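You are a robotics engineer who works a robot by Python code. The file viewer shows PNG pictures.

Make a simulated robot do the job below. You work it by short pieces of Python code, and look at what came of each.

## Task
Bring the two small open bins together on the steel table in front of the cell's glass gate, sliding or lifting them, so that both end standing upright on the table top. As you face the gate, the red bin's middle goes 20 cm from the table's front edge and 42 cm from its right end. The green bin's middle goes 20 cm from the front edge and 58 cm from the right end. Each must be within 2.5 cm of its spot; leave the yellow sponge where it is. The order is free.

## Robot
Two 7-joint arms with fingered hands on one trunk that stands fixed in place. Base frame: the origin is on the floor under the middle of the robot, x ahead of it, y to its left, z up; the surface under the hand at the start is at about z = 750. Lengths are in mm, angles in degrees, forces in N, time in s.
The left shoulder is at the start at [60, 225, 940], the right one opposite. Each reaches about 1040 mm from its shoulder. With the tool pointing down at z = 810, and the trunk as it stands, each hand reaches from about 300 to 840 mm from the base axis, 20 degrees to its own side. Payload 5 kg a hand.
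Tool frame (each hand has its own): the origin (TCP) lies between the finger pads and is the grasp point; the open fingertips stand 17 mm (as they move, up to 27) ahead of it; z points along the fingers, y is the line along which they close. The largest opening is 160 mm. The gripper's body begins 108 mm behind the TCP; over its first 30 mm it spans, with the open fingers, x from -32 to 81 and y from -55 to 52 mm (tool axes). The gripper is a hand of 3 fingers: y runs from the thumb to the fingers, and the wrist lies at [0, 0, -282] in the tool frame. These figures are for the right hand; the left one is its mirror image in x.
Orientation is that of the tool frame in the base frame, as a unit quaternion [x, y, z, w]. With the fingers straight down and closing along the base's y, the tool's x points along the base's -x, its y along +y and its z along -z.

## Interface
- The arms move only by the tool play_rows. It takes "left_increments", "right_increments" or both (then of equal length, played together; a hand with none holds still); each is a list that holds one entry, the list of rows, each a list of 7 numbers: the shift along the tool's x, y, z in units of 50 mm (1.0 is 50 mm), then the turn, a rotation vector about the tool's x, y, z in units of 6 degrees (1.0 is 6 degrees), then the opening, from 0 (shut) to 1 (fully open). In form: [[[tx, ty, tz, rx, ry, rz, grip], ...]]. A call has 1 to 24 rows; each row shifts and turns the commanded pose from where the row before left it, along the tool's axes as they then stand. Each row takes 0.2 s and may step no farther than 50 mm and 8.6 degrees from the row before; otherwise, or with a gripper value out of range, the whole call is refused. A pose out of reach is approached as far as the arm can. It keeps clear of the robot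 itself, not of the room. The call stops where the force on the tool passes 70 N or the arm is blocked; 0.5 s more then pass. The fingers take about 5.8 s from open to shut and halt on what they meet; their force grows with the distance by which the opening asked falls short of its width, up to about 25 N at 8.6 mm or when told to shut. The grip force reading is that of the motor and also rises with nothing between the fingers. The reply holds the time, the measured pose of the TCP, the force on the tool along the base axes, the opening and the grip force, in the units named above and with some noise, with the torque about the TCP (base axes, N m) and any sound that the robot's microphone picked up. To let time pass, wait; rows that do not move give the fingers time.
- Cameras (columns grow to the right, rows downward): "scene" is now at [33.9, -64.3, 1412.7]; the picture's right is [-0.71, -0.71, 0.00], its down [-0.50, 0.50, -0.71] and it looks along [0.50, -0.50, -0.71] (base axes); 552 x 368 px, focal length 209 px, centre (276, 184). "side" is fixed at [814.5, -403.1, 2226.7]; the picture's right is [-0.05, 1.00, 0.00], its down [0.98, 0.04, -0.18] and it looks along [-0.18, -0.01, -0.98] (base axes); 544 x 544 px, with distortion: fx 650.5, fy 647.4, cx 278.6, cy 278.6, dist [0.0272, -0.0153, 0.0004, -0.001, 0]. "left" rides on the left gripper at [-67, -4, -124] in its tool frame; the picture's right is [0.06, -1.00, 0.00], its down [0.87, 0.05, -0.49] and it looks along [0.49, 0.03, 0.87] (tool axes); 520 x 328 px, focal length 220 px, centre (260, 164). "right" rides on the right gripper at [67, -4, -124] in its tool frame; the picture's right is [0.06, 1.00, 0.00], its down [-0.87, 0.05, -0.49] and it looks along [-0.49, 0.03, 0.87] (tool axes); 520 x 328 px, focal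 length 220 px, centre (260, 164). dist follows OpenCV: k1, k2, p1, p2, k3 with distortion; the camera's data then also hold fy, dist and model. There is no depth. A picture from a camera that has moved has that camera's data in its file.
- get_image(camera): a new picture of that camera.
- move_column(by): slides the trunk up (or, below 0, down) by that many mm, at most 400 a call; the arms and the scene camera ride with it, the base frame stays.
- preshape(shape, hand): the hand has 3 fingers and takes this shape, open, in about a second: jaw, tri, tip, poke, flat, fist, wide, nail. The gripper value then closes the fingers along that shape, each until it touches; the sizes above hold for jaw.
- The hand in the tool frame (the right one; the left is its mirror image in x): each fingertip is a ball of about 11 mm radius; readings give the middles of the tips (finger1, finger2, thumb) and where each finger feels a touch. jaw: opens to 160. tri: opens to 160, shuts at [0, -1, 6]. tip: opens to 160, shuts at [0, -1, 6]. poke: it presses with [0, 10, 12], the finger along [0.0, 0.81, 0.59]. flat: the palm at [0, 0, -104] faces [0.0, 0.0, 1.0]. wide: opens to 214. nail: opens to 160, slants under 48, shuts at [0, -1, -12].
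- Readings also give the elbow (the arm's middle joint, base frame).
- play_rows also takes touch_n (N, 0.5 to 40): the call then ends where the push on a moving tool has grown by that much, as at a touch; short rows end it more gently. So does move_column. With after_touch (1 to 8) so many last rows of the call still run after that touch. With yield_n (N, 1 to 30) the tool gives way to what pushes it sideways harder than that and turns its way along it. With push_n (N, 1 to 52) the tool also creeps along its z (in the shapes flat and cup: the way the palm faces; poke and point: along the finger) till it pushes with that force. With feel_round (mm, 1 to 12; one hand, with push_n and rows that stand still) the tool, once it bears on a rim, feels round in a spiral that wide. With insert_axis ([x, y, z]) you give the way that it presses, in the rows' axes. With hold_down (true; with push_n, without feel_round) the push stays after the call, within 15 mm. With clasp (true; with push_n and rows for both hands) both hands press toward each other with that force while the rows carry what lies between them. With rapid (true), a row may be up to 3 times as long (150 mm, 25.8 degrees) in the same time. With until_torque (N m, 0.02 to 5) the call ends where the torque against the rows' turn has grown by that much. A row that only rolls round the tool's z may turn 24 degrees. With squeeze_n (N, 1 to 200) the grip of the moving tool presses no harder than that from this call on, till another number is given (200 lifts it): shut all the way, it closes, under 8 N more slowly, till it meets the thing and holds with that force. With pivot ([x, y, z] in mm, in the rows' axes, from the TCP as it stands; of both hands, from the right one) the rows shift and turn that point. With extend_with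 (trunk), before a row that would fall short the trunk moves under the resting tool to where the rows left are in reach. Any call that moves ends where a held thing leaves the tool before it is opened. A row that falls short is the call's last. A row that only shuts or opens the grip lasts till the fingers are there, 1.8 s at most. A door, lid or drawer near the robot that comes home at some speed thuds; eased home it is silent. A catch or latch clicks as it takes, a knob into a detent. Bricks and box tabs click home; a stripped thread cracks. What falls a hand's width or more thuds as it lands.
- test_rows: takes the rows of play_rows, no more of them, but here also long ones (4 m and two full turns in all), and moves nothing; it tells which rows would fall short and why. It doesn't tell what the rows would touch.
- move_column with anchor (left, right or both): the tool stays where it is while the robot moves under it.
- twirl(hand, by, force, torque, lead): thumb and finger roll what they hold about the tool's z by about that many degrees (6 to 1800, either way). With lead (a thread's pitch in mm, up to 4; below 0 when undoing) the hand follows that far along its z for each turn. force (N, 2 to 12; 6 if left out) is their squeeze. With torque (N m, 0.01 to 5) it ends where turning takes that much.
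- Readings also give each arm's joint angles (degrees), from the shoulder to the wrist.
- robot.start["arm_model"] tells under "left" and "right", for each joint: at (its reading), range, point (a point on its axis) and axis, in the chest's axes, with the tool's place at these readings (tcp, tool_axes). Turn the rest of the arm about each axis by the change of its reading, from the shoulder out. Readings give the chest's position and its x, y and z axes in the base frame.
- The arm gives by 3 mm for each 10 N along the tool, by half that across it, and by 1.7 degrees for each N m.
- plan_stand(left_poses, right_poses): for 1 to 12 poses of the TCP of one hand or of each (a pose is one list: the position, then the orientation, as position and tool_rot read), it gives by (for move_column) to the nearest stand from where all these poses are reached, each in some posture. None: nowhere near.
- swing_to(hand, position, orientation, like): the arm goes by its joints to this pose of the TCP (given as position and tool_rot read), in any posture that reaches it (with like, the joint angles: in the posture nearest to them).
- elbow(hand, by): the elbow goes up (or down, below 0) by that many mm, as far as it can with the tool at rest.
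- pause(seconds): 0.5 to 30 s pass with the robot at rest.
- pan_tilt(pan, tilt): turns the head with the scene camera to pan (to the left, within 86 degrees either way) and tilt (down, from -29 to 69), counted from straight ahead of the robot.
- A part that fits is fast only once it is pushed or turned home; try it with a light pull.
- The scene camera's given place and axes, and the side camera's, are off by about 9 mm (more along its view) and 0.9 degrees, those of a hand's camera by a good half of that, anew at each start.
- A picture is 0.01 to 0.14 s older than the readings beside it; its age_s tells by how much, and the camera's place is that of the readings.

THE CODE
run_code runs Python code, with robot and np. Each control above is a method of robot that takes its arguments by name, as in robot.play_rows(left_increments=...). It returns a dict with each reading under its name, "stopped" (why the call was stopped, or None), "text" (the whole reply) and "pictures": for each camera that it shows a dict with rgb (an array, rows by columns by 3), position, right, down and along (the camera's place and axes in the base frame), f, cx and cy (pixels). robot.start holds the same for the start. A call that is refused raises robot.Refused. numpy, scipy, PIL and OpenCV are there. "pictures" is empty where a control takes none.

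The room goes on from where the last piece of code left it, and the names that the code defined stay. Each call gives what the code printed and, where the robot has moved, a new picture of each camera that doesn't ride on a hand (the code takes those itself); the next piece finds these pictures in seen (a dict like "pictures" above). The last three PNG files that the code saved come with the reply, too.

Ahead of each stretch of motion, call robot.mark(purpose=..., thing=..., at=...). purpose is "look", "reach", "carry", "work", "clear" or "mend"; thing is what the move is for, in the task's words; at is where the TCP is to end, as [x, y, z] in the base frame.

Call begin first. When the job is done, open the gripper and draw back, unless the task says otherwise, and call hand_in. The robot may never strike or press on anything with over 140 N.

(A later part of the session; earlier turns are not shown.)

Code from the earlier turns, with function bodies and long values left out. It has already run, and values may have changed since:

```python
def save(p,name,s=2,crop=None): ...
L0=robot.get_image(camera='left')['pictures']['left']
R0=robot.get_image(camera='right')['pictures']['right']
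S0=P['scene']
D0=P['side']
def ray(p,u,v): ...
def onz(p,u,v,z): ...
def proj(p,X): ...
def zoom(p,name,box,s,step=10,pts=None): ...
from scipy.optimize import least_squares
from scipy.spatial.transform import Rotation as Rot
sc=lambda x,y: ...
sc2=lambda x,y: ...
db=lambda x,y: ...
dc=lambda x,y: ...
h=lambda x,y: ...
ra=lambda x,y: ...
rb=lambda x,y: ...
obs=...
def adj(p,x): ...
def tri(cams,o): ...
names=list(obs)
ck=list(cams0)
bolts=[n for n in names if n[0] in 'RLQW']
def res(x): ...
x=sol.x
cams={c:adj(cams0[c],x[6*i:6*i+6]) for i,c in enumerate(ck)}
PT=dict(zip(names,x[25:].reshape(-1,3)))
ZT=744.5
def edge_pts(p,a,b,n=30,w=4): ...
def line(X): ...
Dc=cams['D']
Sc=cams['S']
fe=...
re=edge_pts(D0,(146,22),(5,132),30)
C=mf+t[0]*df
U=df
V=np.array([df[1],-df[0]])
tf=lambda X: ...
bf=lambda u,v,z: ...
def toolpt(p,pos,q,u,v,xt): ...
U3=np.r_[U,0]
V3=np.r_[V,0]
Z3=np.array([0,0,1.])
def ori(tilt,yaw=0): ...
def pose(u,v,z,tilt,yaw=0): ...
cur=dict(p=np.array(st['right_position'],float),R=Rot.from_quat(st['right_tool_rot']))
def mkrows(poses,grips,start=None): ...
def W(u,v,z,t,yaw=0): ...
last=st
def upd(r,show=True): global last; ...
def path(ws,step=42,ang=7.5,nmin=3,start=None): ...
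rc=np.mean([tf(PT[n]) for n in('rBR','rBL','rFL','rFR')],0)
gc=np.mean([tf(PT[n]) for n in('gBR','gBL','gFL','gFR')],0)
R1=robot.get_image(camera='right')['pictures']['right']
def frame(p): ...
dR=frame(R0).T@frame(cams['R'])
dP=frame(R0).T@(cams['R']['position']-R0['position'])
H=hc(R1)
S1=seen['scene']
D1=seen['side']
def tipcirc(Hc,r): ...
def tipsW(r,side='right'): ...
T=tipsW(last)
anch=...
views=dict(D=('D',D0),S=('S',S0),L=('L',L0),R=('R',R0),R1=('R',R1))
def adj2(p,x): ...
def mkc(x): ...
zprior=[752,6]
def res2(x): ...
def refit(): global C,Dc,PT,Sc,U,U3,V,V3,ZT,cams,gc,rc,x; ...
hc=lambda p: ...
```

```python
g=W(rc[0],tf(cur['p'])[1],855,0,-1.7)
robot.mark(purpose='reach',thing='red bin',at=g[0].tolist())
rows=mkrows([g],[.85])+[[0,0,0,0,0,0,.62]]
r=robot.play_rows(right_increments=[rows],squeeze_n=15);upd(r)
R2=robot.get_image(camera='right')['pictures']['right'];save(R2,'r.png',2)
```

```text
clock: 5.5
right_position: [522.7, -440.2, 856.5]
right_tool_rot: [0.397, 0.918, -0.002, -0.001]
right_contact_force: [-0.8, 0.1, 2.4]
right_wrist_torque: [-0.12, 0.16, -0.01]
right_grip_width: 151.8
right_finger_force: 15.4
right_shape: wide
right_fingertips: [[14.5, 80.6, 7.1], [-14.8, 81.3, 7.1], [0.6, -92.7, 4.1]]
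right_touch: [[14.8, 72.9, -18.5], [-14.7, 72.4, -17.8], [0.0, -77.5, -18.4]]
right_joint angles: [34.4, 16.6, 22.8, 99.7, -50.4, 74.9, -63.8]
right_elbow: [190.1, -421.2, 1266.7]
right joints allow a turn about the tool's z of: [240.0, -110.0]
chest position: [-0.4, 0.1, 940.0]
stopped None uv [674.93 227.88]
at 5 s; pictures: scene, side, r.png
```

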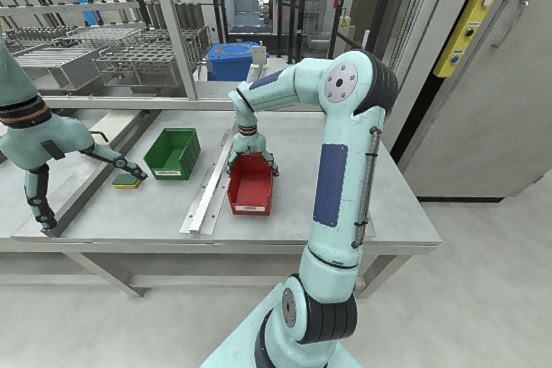

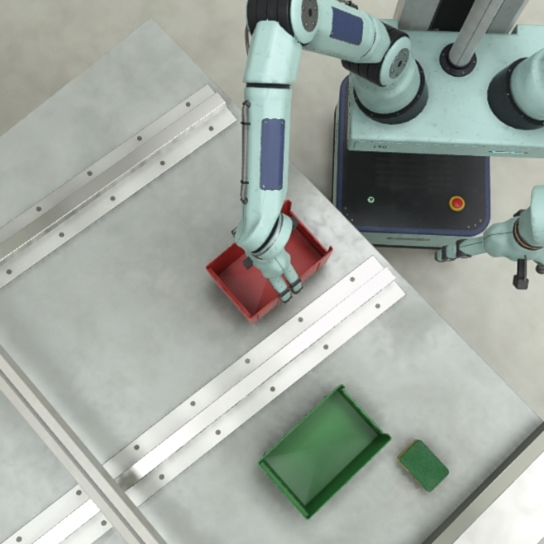

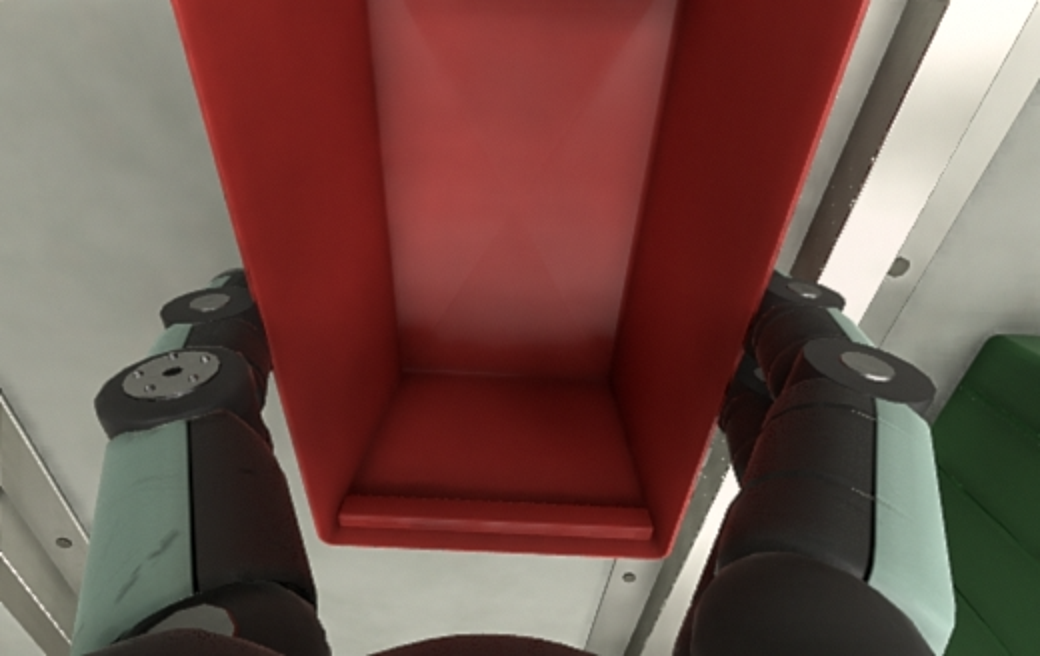

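```python
u0,v0=tf(cur['p']);z0=cur['p'][2];u1,v1=u0+420-rc[0],v0+200-rc[1]
goal=W(u1,v1,z0,0,-.8)
robot.mark(purpose='carry',thing='red bin',at=goal[0].tolist())
ps=path([W(u0-8,v0,z0+20,0,-1.7),W((u0+u1)/2,(v0+v1)/2,z0+32,0,-1.2),W(u1+8,v1,z0+20,0,-.8),W(u1,v1,z0+5,0,-.8)],step=30)
rows=mkrows(ps,[.62]*len(ps));print(len(rows),robot.test_rows(right_increments=[rows])['text'])
r=robot.play_rows(right_increments=[rows]);upd(r)
if r['stopped'] is None and r['right_finger_force']>8:
    ps=[W(u1,v1,z,0,-.8) for z in (z0+2,z0-1,z0-3)]
    r=robot.play_rows(right_increments=[mkrows(ps,[.62]*3)],touch_n=3);upd(r)
R3=robot.get_image(camera='right')['pictures']['right'];save(R3,'r.png',2)
```

```text
12 every row is in reach
right fingertips at the last pose, as now bent (base frame): [[380.0, -543.0, 855.0], [401.0, -564.0, 855.0], [265.0, -675.0, 857.0]]
clock: 8.5
right_position: [331.8, -610.9, 861.0]
right_tool_rot: [0.388, 0.922, 0.001, 0.0]
right_contact_force: [0.4, -0.3, -2.6]
right_wrist_torque: [-0.02, -0.01, 0.0]
right_grip_width: 151.3
right_finger_force: 14.9
right_shape: wide
right_fingertips: [[15.2, 82.3, 6.1], [-15.6, 81.6, 6.8], [0.5, -91.9, 3.7]]
right_touch: [[15.1, 72.6, -18.6], [-15.2, 74.0, -18.9], [0.1, -75.8, -16.5]]
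right_joint angles: [54.8, 1.9, 7.8, 106.8, -34.6, 67.3, -102.7]
right_elbow: [92.0, -400.4, 1301.8]
right joints allow a turn about the tool's z of: [270.0, -70.0]
chest position: [-0.3, -0.1, 940.0]
stopped None uv [419.23 213.68]
clock: 9.6
right_position: [332.7, -609.6, 857.4]
right_tool_rot: [0.389, 0.921, 0.0, 0.0]
right_contact_force: [-1.0, -1.1, -2.8]
right_wrist_torque: [-0.08, 0.07, -0.03]
right_grip_width: 151.6
right_finger_force: 15.1
right_shape: wide
right_fingertips: [[15.2, 82.3, 6.1], [-15.6, 81.6, 6.8], [0.5, -91.9, 3.7]]
right_touch: [[14.9, 73.3, -18.9], [-15.1, 72.8, -18.9], [-0.2, -76.4, -17.3]]
right_joint angles: [54.6, 2.2, 7.8, 107.2, -34.9, 66.8, -101.9]
right_elbow: [93.6, -397.4, 1302.5]
right joints allow a turn about the tool's z of: [270.0, -70.0]
chest position: [-0.3, -0.1, 940.0]
stopped in row 3 (right hand): the force on the tool changed by as much as was asked; the commanded pose now lies on the row's line, as far along as the tool got
stopped stopped in row 3 (right hand): the force on the tool changed by as much as was asked; the commanded pose now lies on the row's line, as far along as the tool got uv [420.79 213.4 ]
at 10 s; pictures: scene, side, r.png
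```

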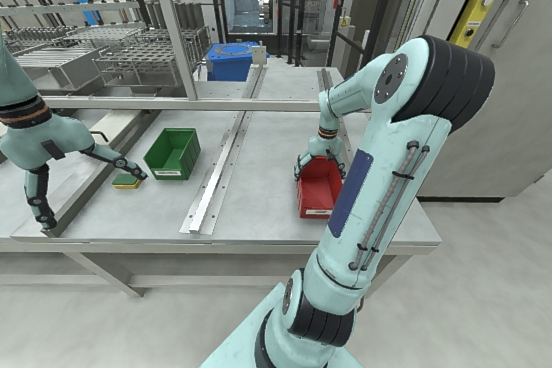

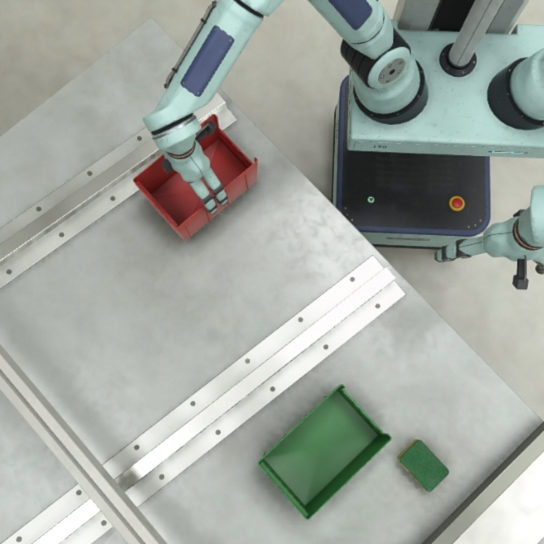

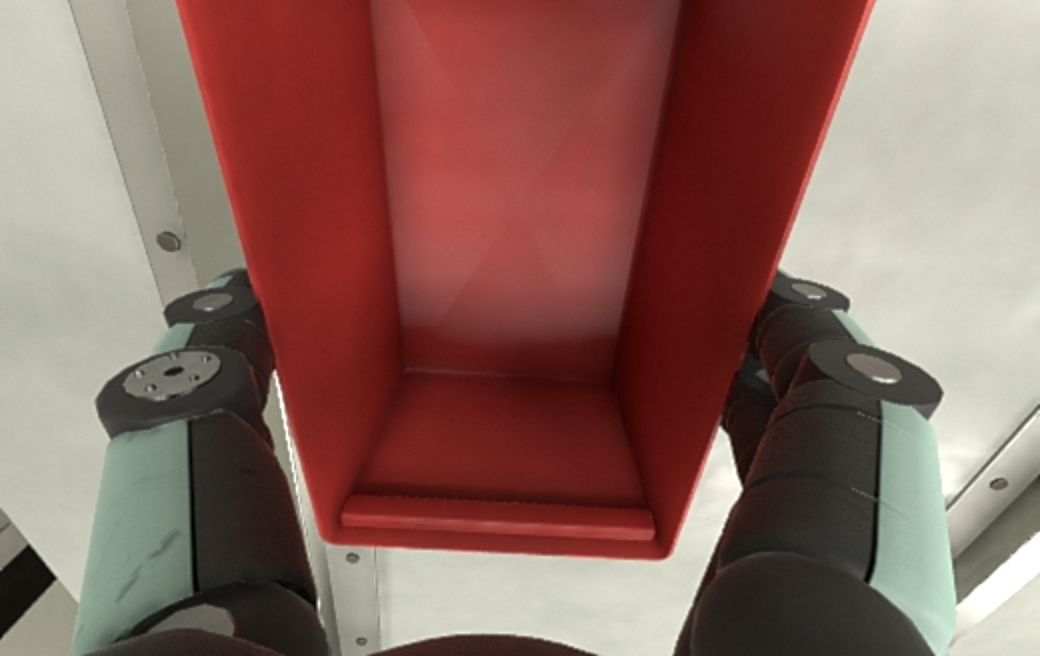

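```python
def box(u,v,yaw,z,w=148,l=233):
    c=bf(u,v,z);Rz=Rot.from_euler('z',yaw,degrees=True)
    return [c+Rz.apply(a*w/2*U3+b*l/2*V3) for a in(-1,1) for b in(-1,1)]
B=box(420,200,-.8,872)+box(420,200,-.8,749,141,226)
zoom(seen['side'],'a.png',(120,95,275,250),7,pts=[proj(Dc,X) for X in B])
zoom(seen['scene'],'b.png',(280,140,380,240),10,pts=[proj(Sc,X) for X in B])
# planned way to the green bin
u1,v1=tf(cur['p']);T_=38
ws=[W(u1+2,v1,905,0,-.8),W(520,235,945,8),W(900,350,950,33),W(gc[0]-3,gc[1]-5,910,T_),W(gc[0],gc[1]+14,852,T_)]
ps=path(ws,step=46);rows=mkrows(ps,[.9]*len(ps));print(len(rows),robot.test_rows(right_increments=[rows])['text'])
```

```text
19 every row is in reach
right fingertips at the last pose, as now bent (base frame): [[968.0, -249.0, 838.0], [985.0, -266.0, 857.0], [852.0, -379.0, 850.0]]
at 10 s; pictures: scene, side, a.png, b.png
```

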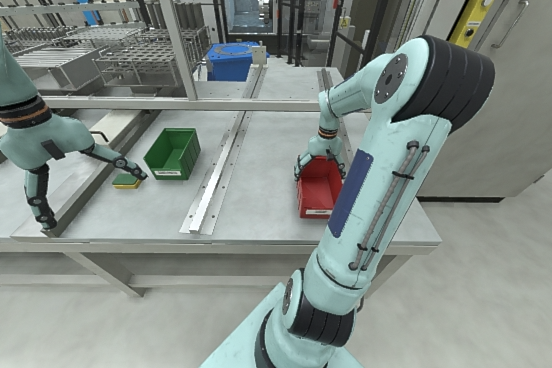

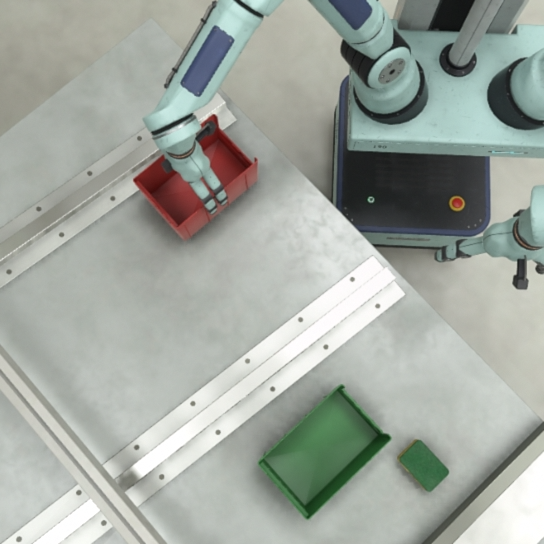

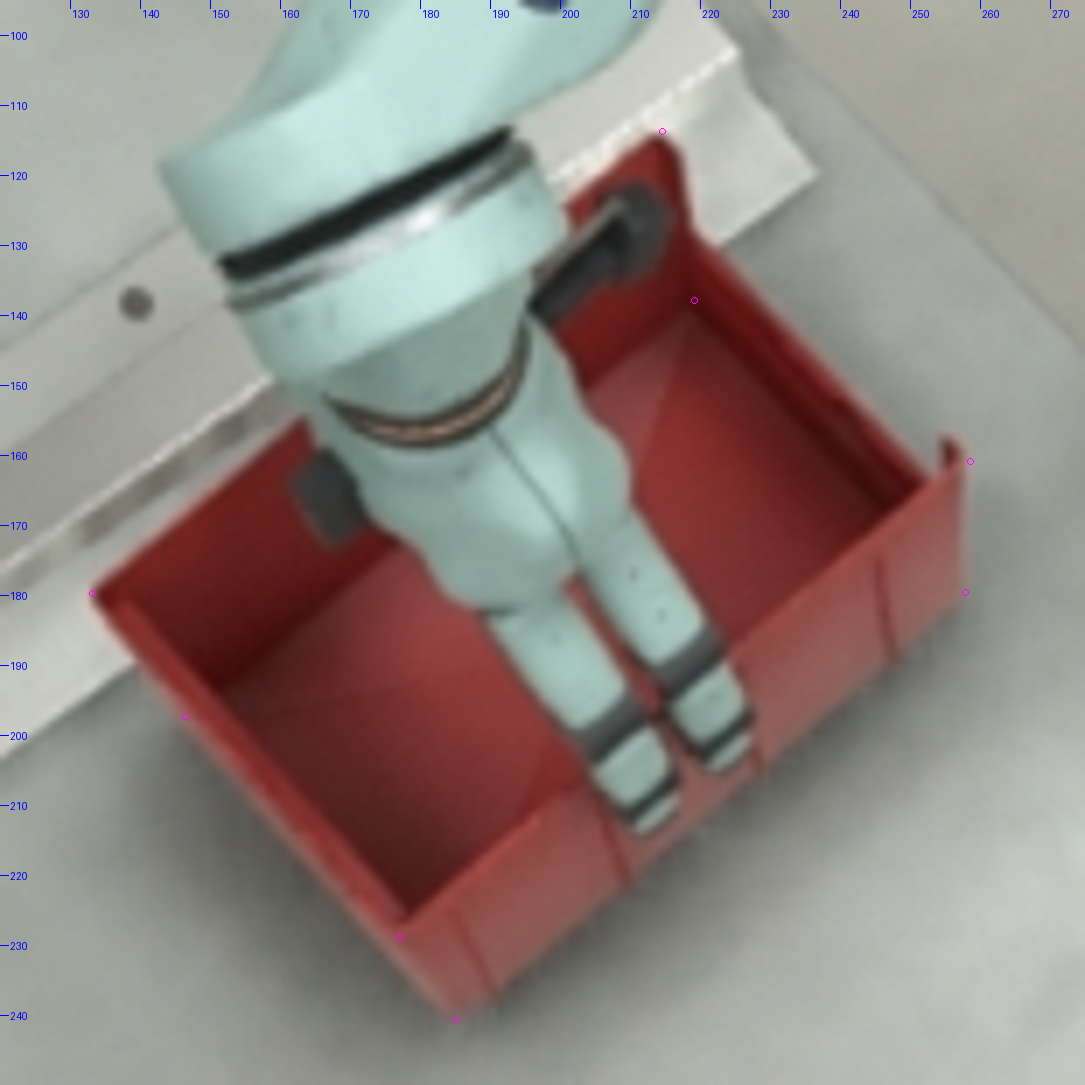

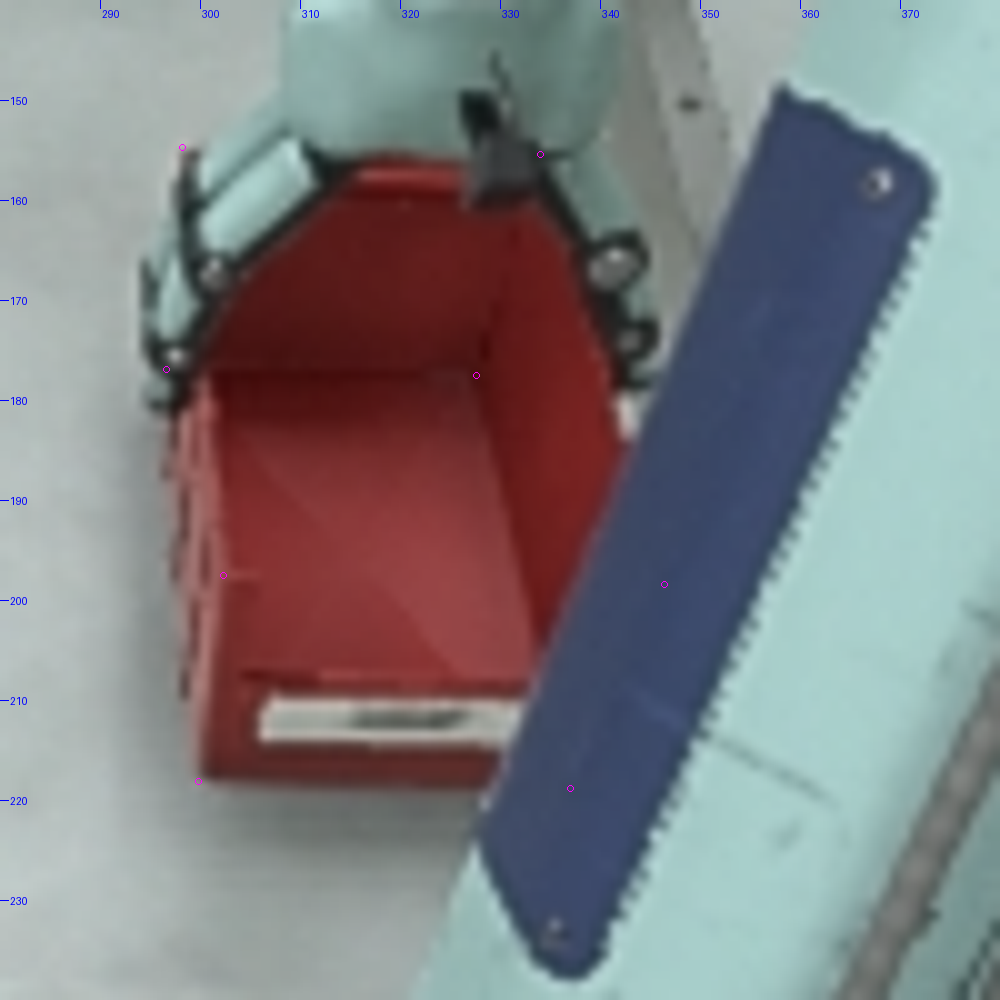

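```python
gg=W(gc[0]-1,gc[1]+12,858,T_,-.2)
ws=[W(u1+1,v1,905,0,-.8),W(520,235,940,8),W(900,355,945,33),W(gc[0]-4,gc[1]-5,908,T_,-.2),gg]
ps=path(ws,step=46);rows=mkrows(ps,[.9]*len(ps));print(len(rows),robot.test_rows(right_increments=[rows])['text'])
print(np.array([np.r_[tf(p),p[2]] for p,_ in ps]).round(0).tolist())
robot.mark(purpose='clear',thing='red bin',at=cur['p'].tolist())
r=robot.play_rows(right_increments=[[[0,0,0,0,0,0,.83]]]);upd(r)
robot.mark(purpose='reach',thing='green bin',at=gg[0].tolist())
ps=path(ws,step=46);rows=mkrows(ps,[.9]*len(ps))
r=robot.play_rows(right_increments=[rows]);upd(r);print(r['left_position'],r['left_contact_force'])
R4=robot.get_image(camera='right')['pictures']['right'];save(R4,'r.png',2)
```

```text
19 every row is in reach
right fingertips at the last pose, as now bent (base frame): [[966.0, -249.0, 844.0], [983.0, -265.0, 863.0], [849.0, -378.0, 856.0]]
[[421.0, 213.0, 875.0], [424.0, 214.0, 911.0], [463.0, 222.0, 930.0], [507.0, 232.0, 939.0], [550.0, 243.0, 941.0], [594.0, 256.0, 942.0], [637.0, 269.0, 943.0], [680.0, 283.0, 944.0], [722.0, 298.0, 944.0], [765.0, 312.0, 945.0], [808.0, 326.0, 945.0], [851.0, 340.0, 945.0], [894.0, 353.0, 945.0], [938.0, 365.0, 943.0], [981.0, 374.0, 935.0], [1022.0, 385.0, 921.0], [1044.0, 400.0, 895.0], [1044.0, 407.0, 870.0], [1043.0, 411.0, 858.0]]
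clock: 11.3
right_position: [331.6, -609.4, 858.2]
right_tool_rot: [0.389, 0.921, 0.002, 0.001]
right_contact_force: [0.5, -0.5, 0.2]
right_mean force: [0.06, 0.04, -0.83]
right_wrist_torque: [-0.02, 0.0, 0.01]
right_grip_width: 175.5
right_finger_force: 0.1
right_shape: wide
right_fingertips: [[14.8, 99.2, 2.0], [-15.1, 98.3, 2.0], [0.0, -100.8, -1.4]]
right_joint angles: [54.7, 2.0, 7.8, 107.3, -34.6, 66.7, -102.2]
right_elbow: [95.2, -400.3, 1302.5]
right joints allow a turn about the tool's z of: [270.0, -70.0]
chest position: [-0.3, 0.0, 940.0]
stopped None uv [420.15 212.48]
clock: 15.5
right_position: [913.5, -311.2, 854.3]
right_tool_rot: [0.365, 0.873, -0.129, 0.298]
right_contact_force: [0.4, -0.1, 0.2]
right_wrist_torque: [0.0, -0.01, 0.03]
right_grip_width: 193.4
right_finger_force: 0.0
right_shape: wide
right_fingertips: [[15.1, 106.3, -4.2], [-15.0, 106.0, -4.1], [-0.3, -108.0, -6.0]]
right_joint angles: [-2.1, 66.8, 16.7, 31.8, -92.7, 81.5, -47.6]
right_elbow: [443.7, -244.4, 1062.8]
right joints allow a turn about the tool's z of: [220.0, -120.0]
chest position: [-0.4, 0.1, 940.1]
stopped None uv [1042.54  412.88]
[531.2, -18.0, 1054.4] [-0.3, 0.2, -0.8]
at 16 s; pictures: scene, side, r.png
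```

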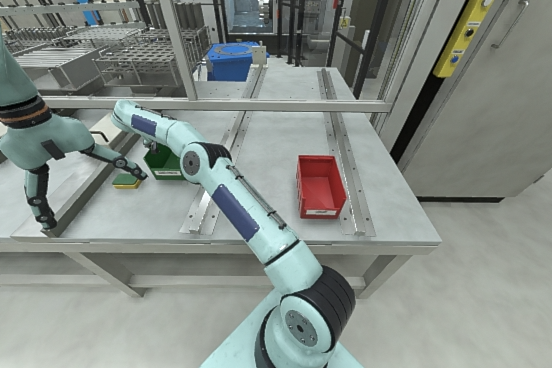

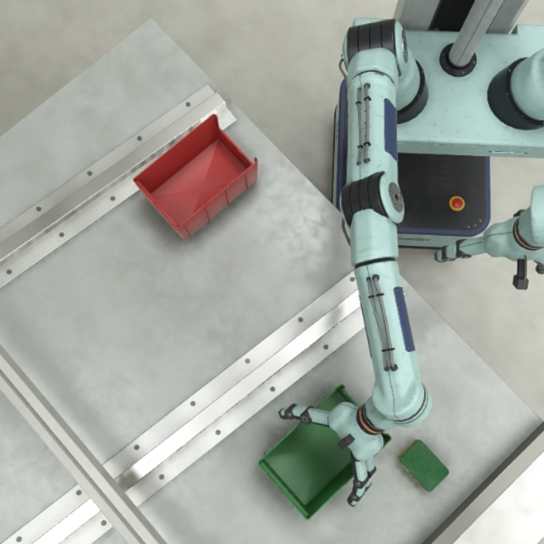

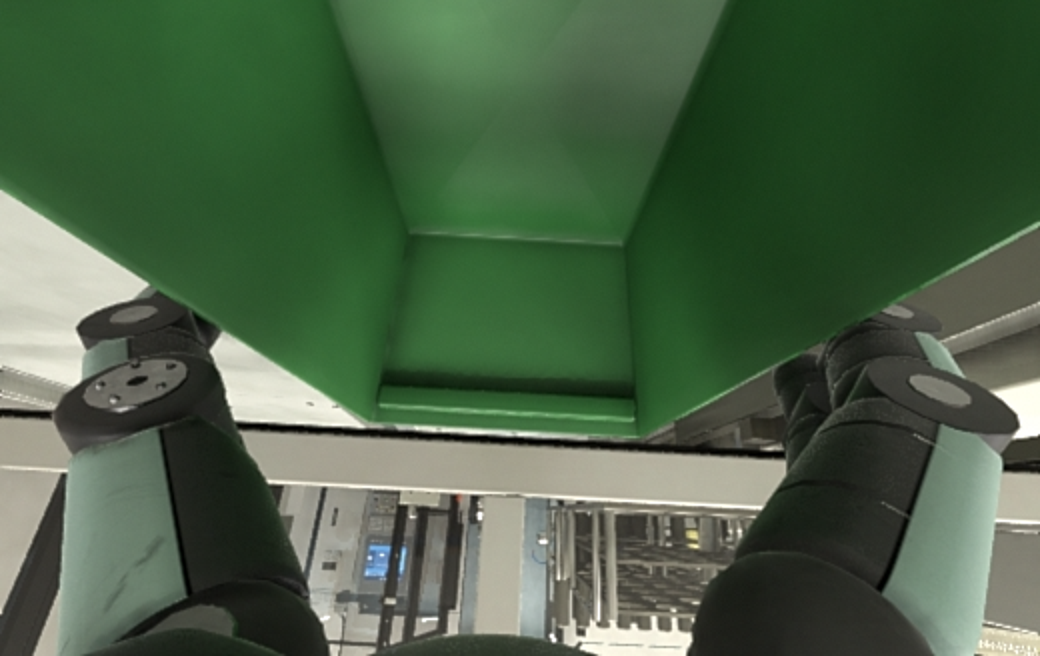

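```python
H=hc(R4);print(H['position'],tf(H['position']))
print(np.degrees((ori(38,-.2).inv()*cur['R']).as_rotvec()))
for z in (868,871,874):
    a=np.array([tf(onz(H,*q,z)) for q in edge_pts(R4,h(10,195),h(350,410),4,3)]);b=np.array([tf(onz(H,*q,z)) for q in edge_pts(R4,h(1030,227),h(660,427),4,3)])
    print(z,a.round(1).tolist(),b.round(1).tolist())
print([tf(onz(H,*q,752)) for q in (h(409,233),h(624,245))])
```

```text
[ 817.9  -213.98  911.42] [1043.64  276.54]
[ 0.54  0.12 -0.03]
868 [[960.1, 336.9], [960.3, 359.7], [960.6, 401.4], [957.5, 511.5]] [[1120.3, 329.5], [1120.3, 351.6], [1122.2, 395.7], [1122.0, 505.1]]
871 [[965.9, 332.7], [966.1, 353.9], [966.4, 392.8], [963.5, 495.2]] [[1115.0, 325.8], [1115.0, 346.4], [1116.8, 387.4], [1116.5, 489.3]]
874 [[971.7, 328.5], [971.8, 348.2], [972.1, 384.2], [969.4, 479.0]] [[1109.7, 322.2], [1109.7, 341.2], [1111.3, 379.2], [1111.1, 473.5]]
[array([972.69, 512.9 ]), array([1109.51,  512.14])]
at 16 s; pictures: none, as the robot has not moved
```

```python
g=(bf(1041,412.5,857.5),cur['R'])
robot.mark(purpose='reach',thing='green bin',at=g[0].tolist())
r=robot.play_rows(right_increments=[mkrows([g],[.84])+[[0,0,0,0,0,0,.62]]],squeeze_n=15);upd(r)
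R5=robot.get_image(camera='right')['pictures']['right'];save(R5,'r.png',2)
```

```text
clock: 17.4
right_position: [911.8, -311.8, 857.8]
right_tool_rot: [0.365, 0.873, -0.128, 0.296]
right_contact_force: [1.3, -0.4, 2.3]
right_wrist_torque: [0.12, 0.24, -0.01]
right_grip_width: 152.4
right_finger_force: 15.2
right_shape: wide
right_fingertips: [[14.7, 92.2, 5.4], [-14.4, 82.0, 5.3], [-0.1, -91.5, 3.8]]
right_touch: [[18.1, 74.3, -36.1], [-15.0, 73.8, 4.3], [2.8, -76.1, -23.1]]
right_joint angles: [-2.1, 66.3, 16.7, 32.1, -92.5, 81.8, -47.9]
right_elbow: [442.3, -244.9, 1067.0]
right joints allow a turn about the tool's z of: [220.0, -120.0]
chest position: [-0.3, 0.1, 940.1]
stopped None uv [1040.91  412.1 ]
at 17 s; pictures: scene, side, r.png
```

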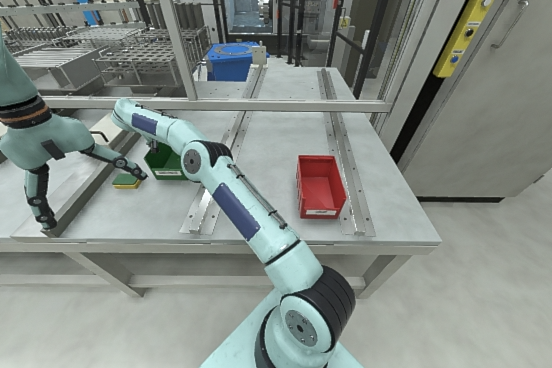

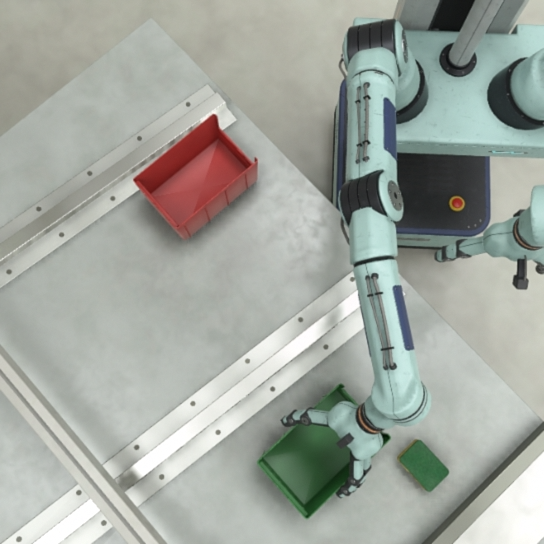

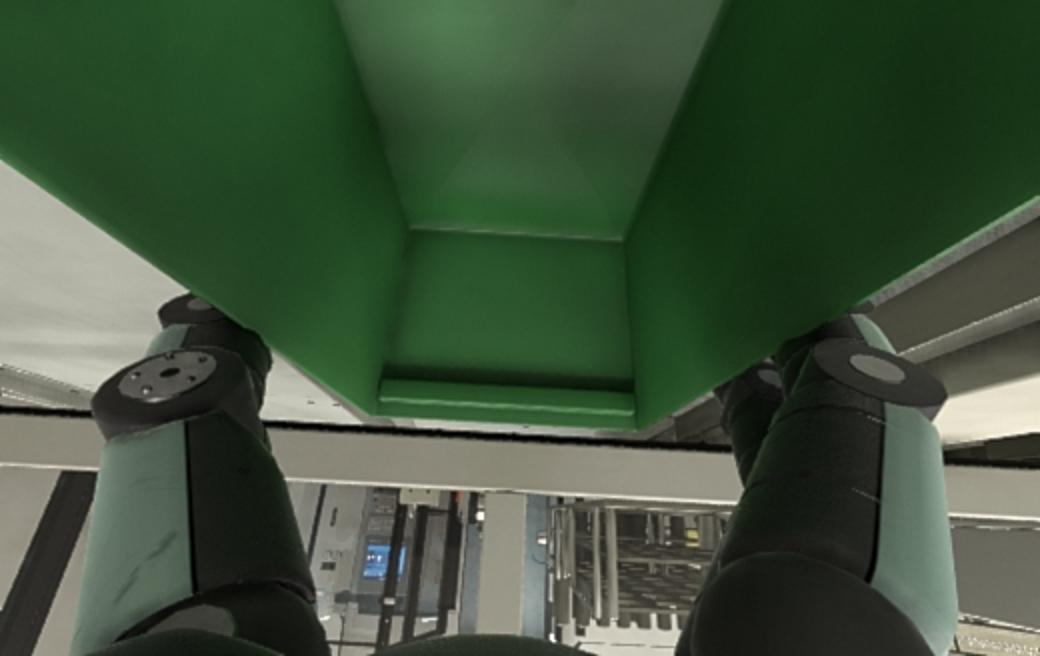

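```python
u0,v0=tf(cur['p']);z0=cur['p'][2];Rg=cur['R'];Rg1=Rot.from_euler('z',-.5,degrees=True)*Rg
u1,v1=606,v0+200-gc[1]
ws=[(bf(u0-10,v0-10,z0+30),Rg),(bf(u0-70,v0-40,z0+62),Rg),(bf(735,255,z0+62),Rg1),(bf(u1+25,v1+4,z0+35),Rg1),(bf(u1+1,v1,z0+8),Rg1)]
ps=path(ws,step=32);rows=mkrows(ps,[.62]*len(ps));t=robot.test_rows(right_increments=[rows])['text'];print(len(rows),t)
print(np.array([np.r_[tf(p),p[2]] for p,_ in ps]).round(0).tolist())
if t.startswith('every'):
    robot.mark(purpose='carry',thing='green bin',at=bf(u1,v1,z0).tolist())
    r=robot.play_rows(right_increments=[rows]);upd(r)
    R6=robot.get_image(camera='right')['pictures']['right'];save(R6,'r.png',2)
```

```text
19 every row is in reach
right fingertips at the last pose, as now bent (base frame): [[525.0, -409.0, 850.0], [535.0, -433.0, 868.0], [401.0, -545.0, 861.0]]
[[1038.0, 409.0, 870.0], [1029.0, 400.0, 891.0], [1007.0, 388.0, 908.0], [980.0, 377.0, 919.0], [952.0, 363.0, 920.0], [925.0, 349.0, 920.0], [897.0, 334.0, 920.0], [870.0, 320.0, 920.0], [842.0, 306.0, 920.0], [814.0, 292.0, 920.0], [787.0, 278.0, 920.0], [758.0, 265.0, 920.0], [730.0, 253.0, 920.0], [702.0, 241.0, 917.0], [673.0, 230.0, 910.0], [645.0, 221.0, 900.0], [623.0, 215.0, 887.0], [612.0, 214.0, 873.0], [607.0, 213.0, 866.0]]
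clock: 21.6
right_position: [466.9, -477.6, 866.6]
right_tool_rot: [0.366, 0.872, -0.133, 0.296]
right_contact_force: [1.7, 1.0, 4.0]
right_wrist_torque: [-0.13, 0.45, -0.01]
right_grip_width: 151.5
right_finger_force: 15.4
right_shape: wide
right_fingertips: [[14.2, 88.1, 6.2], [-14.7, 79.1, 7.2], [0.4, -91.4, 4.7]]
right_touch: [[17.8, 71.0, -33.0], [-14.5, 71.1, 7.2], [1.7, -79.4, -10.6]]
right_joint angles: [26.9, -3.1, 12.9, 137.6, -98.1, 39.7, -0.3]
right_elbow: [77.5, -364.4, 1318.1]
right joints allow a turn about the tool's z of: [170.0, -170.0]
chest position: [-0.0, -0.5, 940.8]
stopped None uv [609.02 214.89]
at 22 s; pictures: scene, side, r.png
```

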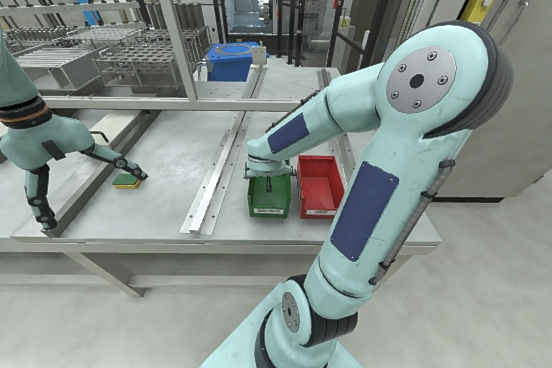

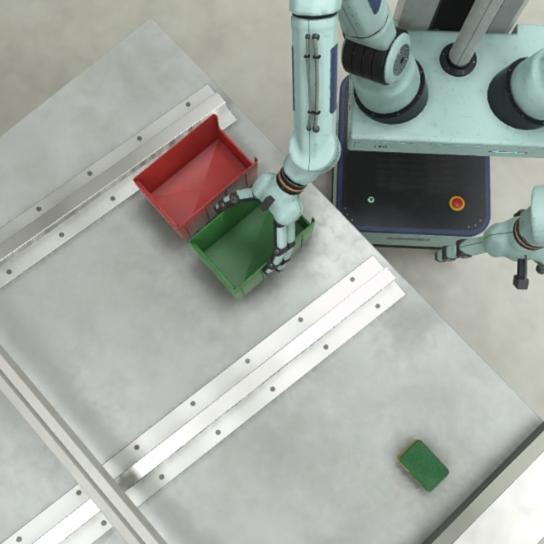

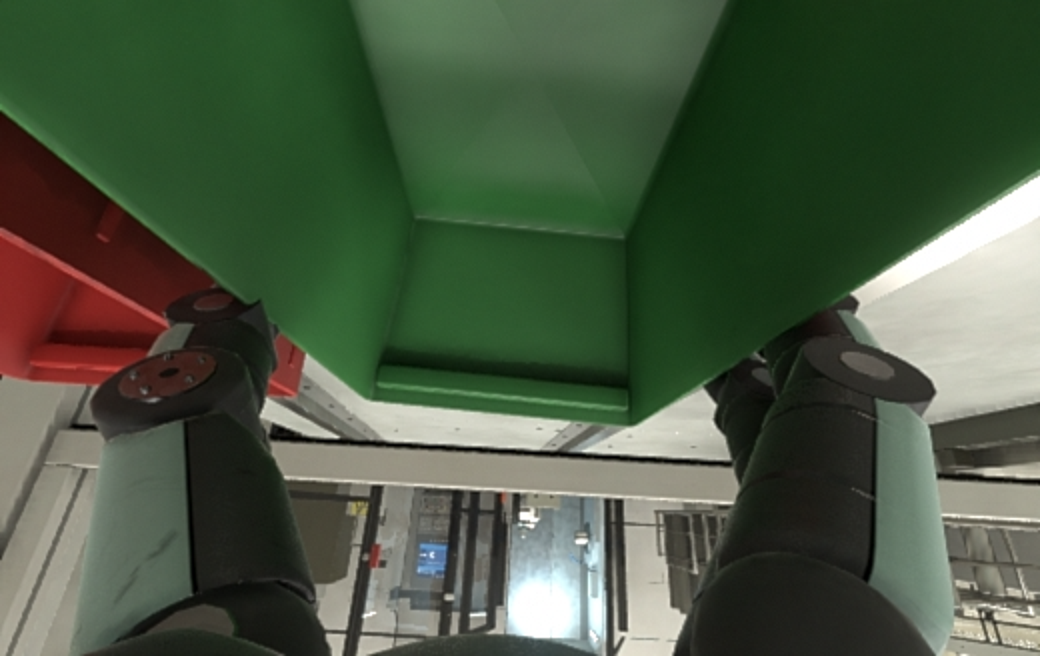

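```python
H=hc(R6)
B=box(420,200,-.8,872)+box(420,200,-.8,749,141,226)+box(606,200,-.7,872)+box(606,200,-.7,749,141,226)
zoom(seen['side'],'a.png',(125,105,325,305),6,pts=[proj(Dc,X) for X in B])
zoom(seen['scene'],'b.png',(235,135,355,230),10,pts=[proj(Sc,X) for X in B])
def onv(p,u,v,vv):
    d=ray(p,u,v);X=p['position']+d*(vv-tf(p['position'])[1])/(d@V3);return np.r_[tf(X),X[2]]
print([onv(H,*q,316) for q in (h(369,401),h(633,426))],[onv(H,*q,311) for q in (h(415,216),h(625,238))])
H5=hc(R5)
print([onv(H5,*q,515) for q in (h(372,416),h(639,431))],[onv(H5,*q,510) for q in (h(411,228),h(623,240))])
```

```text
[array([533.92, 316.  , 873.01]), array([677.16, 316.  , 877.52])] [array([542.17, 311.  , 754.58]), array([675.58, 311.  , 760.89])]
[array([968.01, 515.  , 871.86]), array([1112.16,  515.  ,  872.01])] [array([972.86, 510.  , 753.76]), array([1107.21,  510.  ,  753.31])]
at 22 s; pictures: a.png, b.png
```

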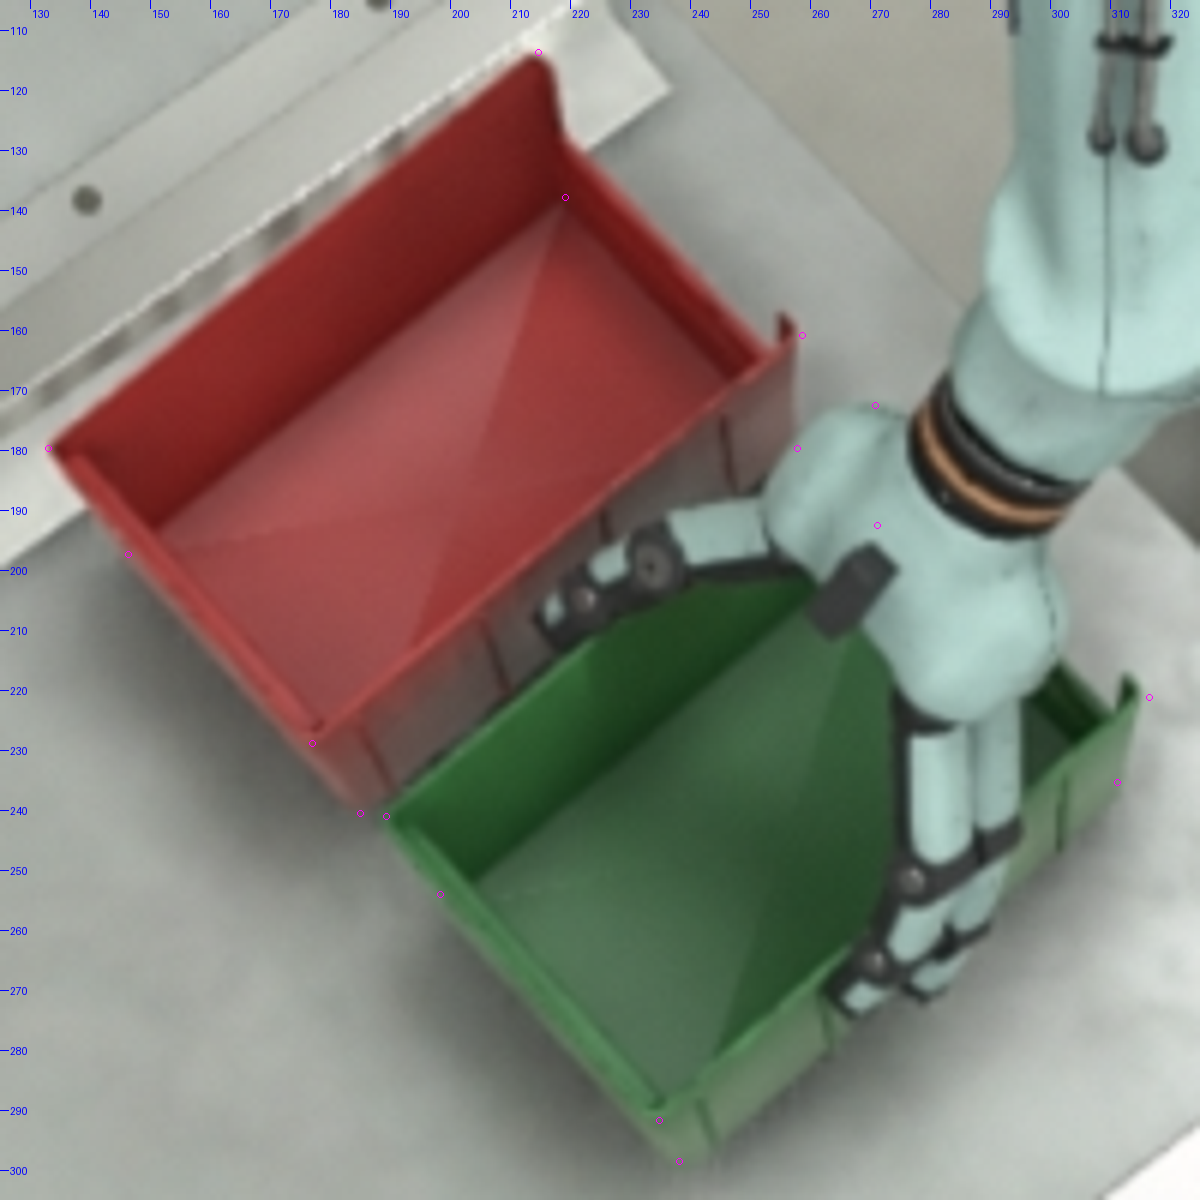

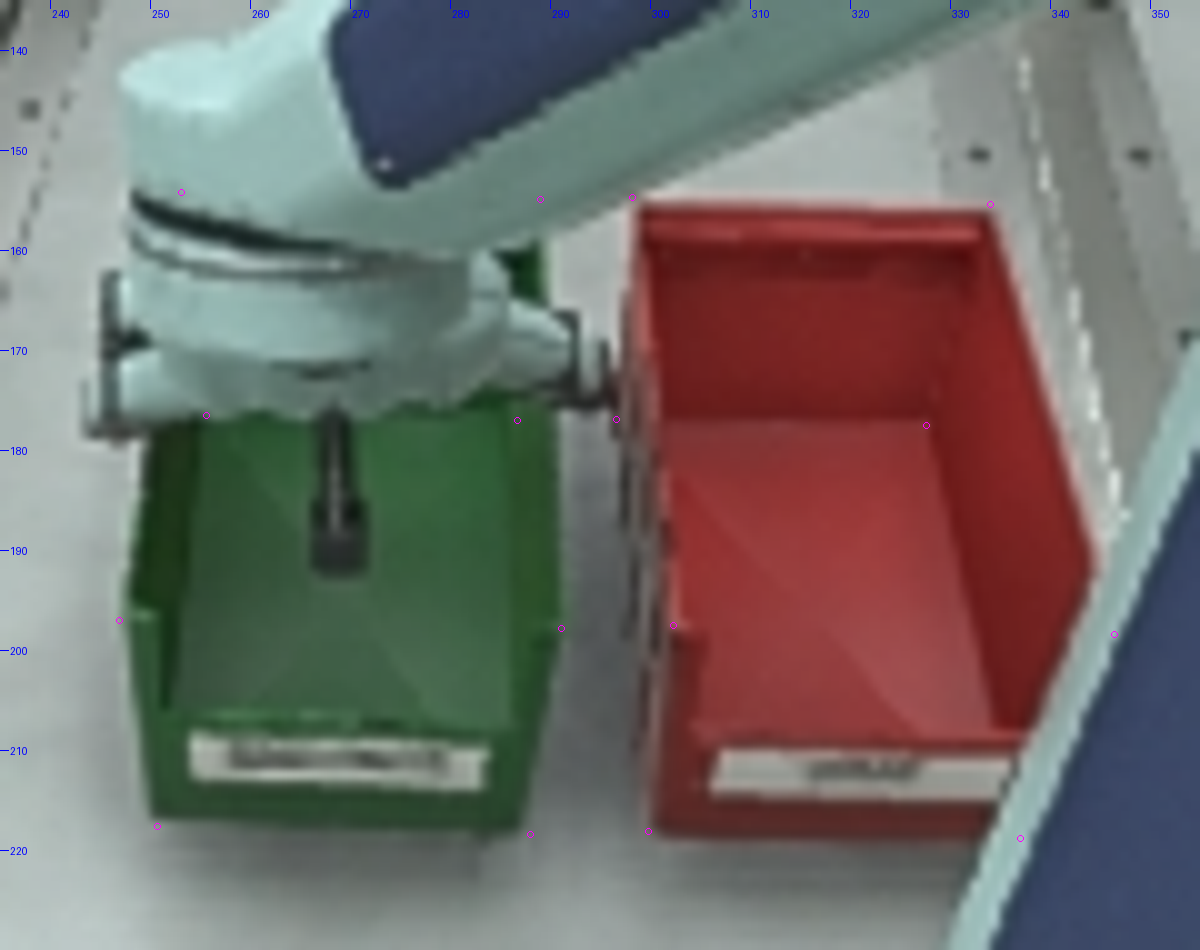

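```python
rollax=np.cross(Z3,U3)  # turning about it leans the top toward +U
Rr=Rot.from_rotvec(rollax*np.radians(2.0));pv=bf(539,200,749)
flat=(pv+Rr.apply(cur['p']-pv),Rr*cur['R'])
robot.mark(purpose='carry',thing='green bin',at=flat[0].tolist())
mid=((cur['p']+flat[0])/2,Rot.from_rotvec(rollax*np.radians(1.0))*cur['R'])
r=robot.play_rows(right_increments=[mkrows([mid,flat],[.62,.62])+[[0,0,0,0,0,0,.79]]]);upd(r)
Rp=Rot.from_euler('z',-.7,degrees=True)*ori(10)*Rot.from_euler('x',14*np.sign(rollax@(-V3)),degrees=True)
print(Rp.as_matrix().T@np.c_[U3,V3,Z3])
pre=(bf(609,209,877),Rp)
ps=path([pre],step=20,ang=7.5);rows=mkrows(ps,[.79]*len(ps));t=robot.test_rows(right_increments=[rows])['text'];print(len(rows),t)
for p,R_ in ps: print([np.r_[tf(p+R_.apply(q)),(p+R_.apply(q))[2]].round(0).tolist() for q in r['right_fingertips']])
```

```text
clock: 23.7
right_position: [467.9, -476.9, 860.9]
right_tool_rot: [0.364, 0.872, -0.145, 0.293]
right_contact_force: [0.0, -0.9, -0.1]
right_wrist_torque: [0.0, -0.03, 0.03]
right_grip_width: 169.5
right_finger_force: 0.0
right_shape: wide
right_fingertips: [[15.1, 94.4, 4.2], [-15.5, 95.6, 4.1], [-1.2, -97.7, 2.2]]
right_joint angles: [26.3, -1.7, 13.7, 137.6, -100.1, 42.6, 0.8]
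right_elbow: [87.2, -365.7, 1318.1]
right joints allow a turn about the tool's z of: [170.0, -170.0]
chest position: [-0.0, -0.7, 940.6]
stopped None uv [610.22 215.1 ]
[[ 0.01 -0.98 -0.17]
 [ 0.97  0.05 -0.24]
 [-0.24  0.17 -0.96]]
7 every row is in reach
right fingertips at the last pose, as now bent (base frame): [[521.0, -402.0, 848.0], [542.0, -423.0, 853.0], [393.0, -537.0, 898.0]]
[[704.0, 207.0, 845.0], [705.0, 232.0, 863.0], [512.0, 214.0, 867.0]]
[[703.0, 206.0, 845.0], [705.0, 232.0, 861.0], [512.0, 212.0, 872.0]]
[[702.0, 205.0, 846.0], [704.0, 233.0, 859.0], [513.0, 210.0, 879.0]]
[[702.0, 203.0, 847.0], [703.0, 232.0, 857.0], [513.0, 208.0, 886.0]]
[[701.0, 202.0, 847.0], [702.0, 231.0, 855.0], [513.0, 206.0, 892.0]]
[[700.0, 201.0, 848.0], [701.0, 231.0, 854.0], [514.0, 206.0, 896.0]]
[[700.0, 200.0, 848.0], [701.0, 230.0, 853.0], [514.0, 205.0, 898.0]]
at 24 s; pictures: scene, side
```

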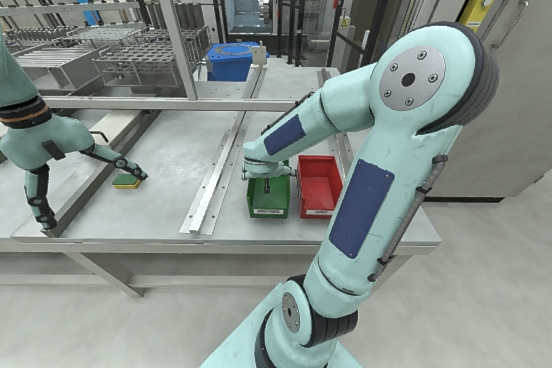

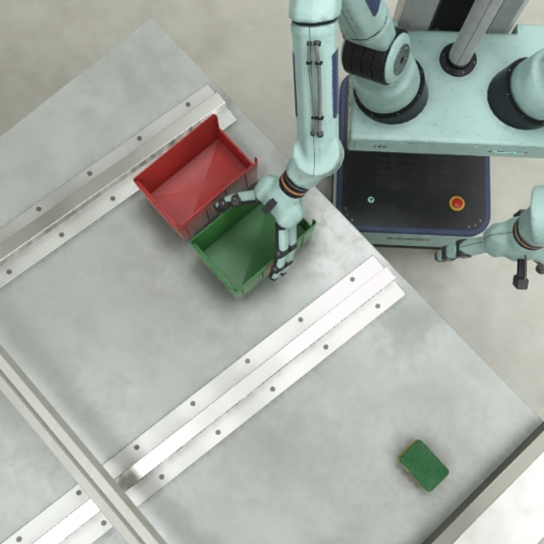

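```python
R7=robot.get_image(camera='right')['pictures']['right']
B=box(419,200,-.8,872)+box(419,200,-.8,749,141,226)+box(609,200,-.7,872)+box(609,200,-.7,749,141,226)
zoom(seen['side'],'a.png',(125,105,325,305),6,pts=[proj(Dc,X) for X in B])
zoom(seen['scene'],'b.png',(235,135,355,230),10,pts=[proj(Sc,X) for X in B])
H=hc(R7);zoom(R7,'r.png',(0,0,520,328),2,step=50,pts=[proj(H,X) for X in B if (X-H['position'])@H['along']>50])
```

```text
at 24 s; pictures: a.png, b.png, r.png
```

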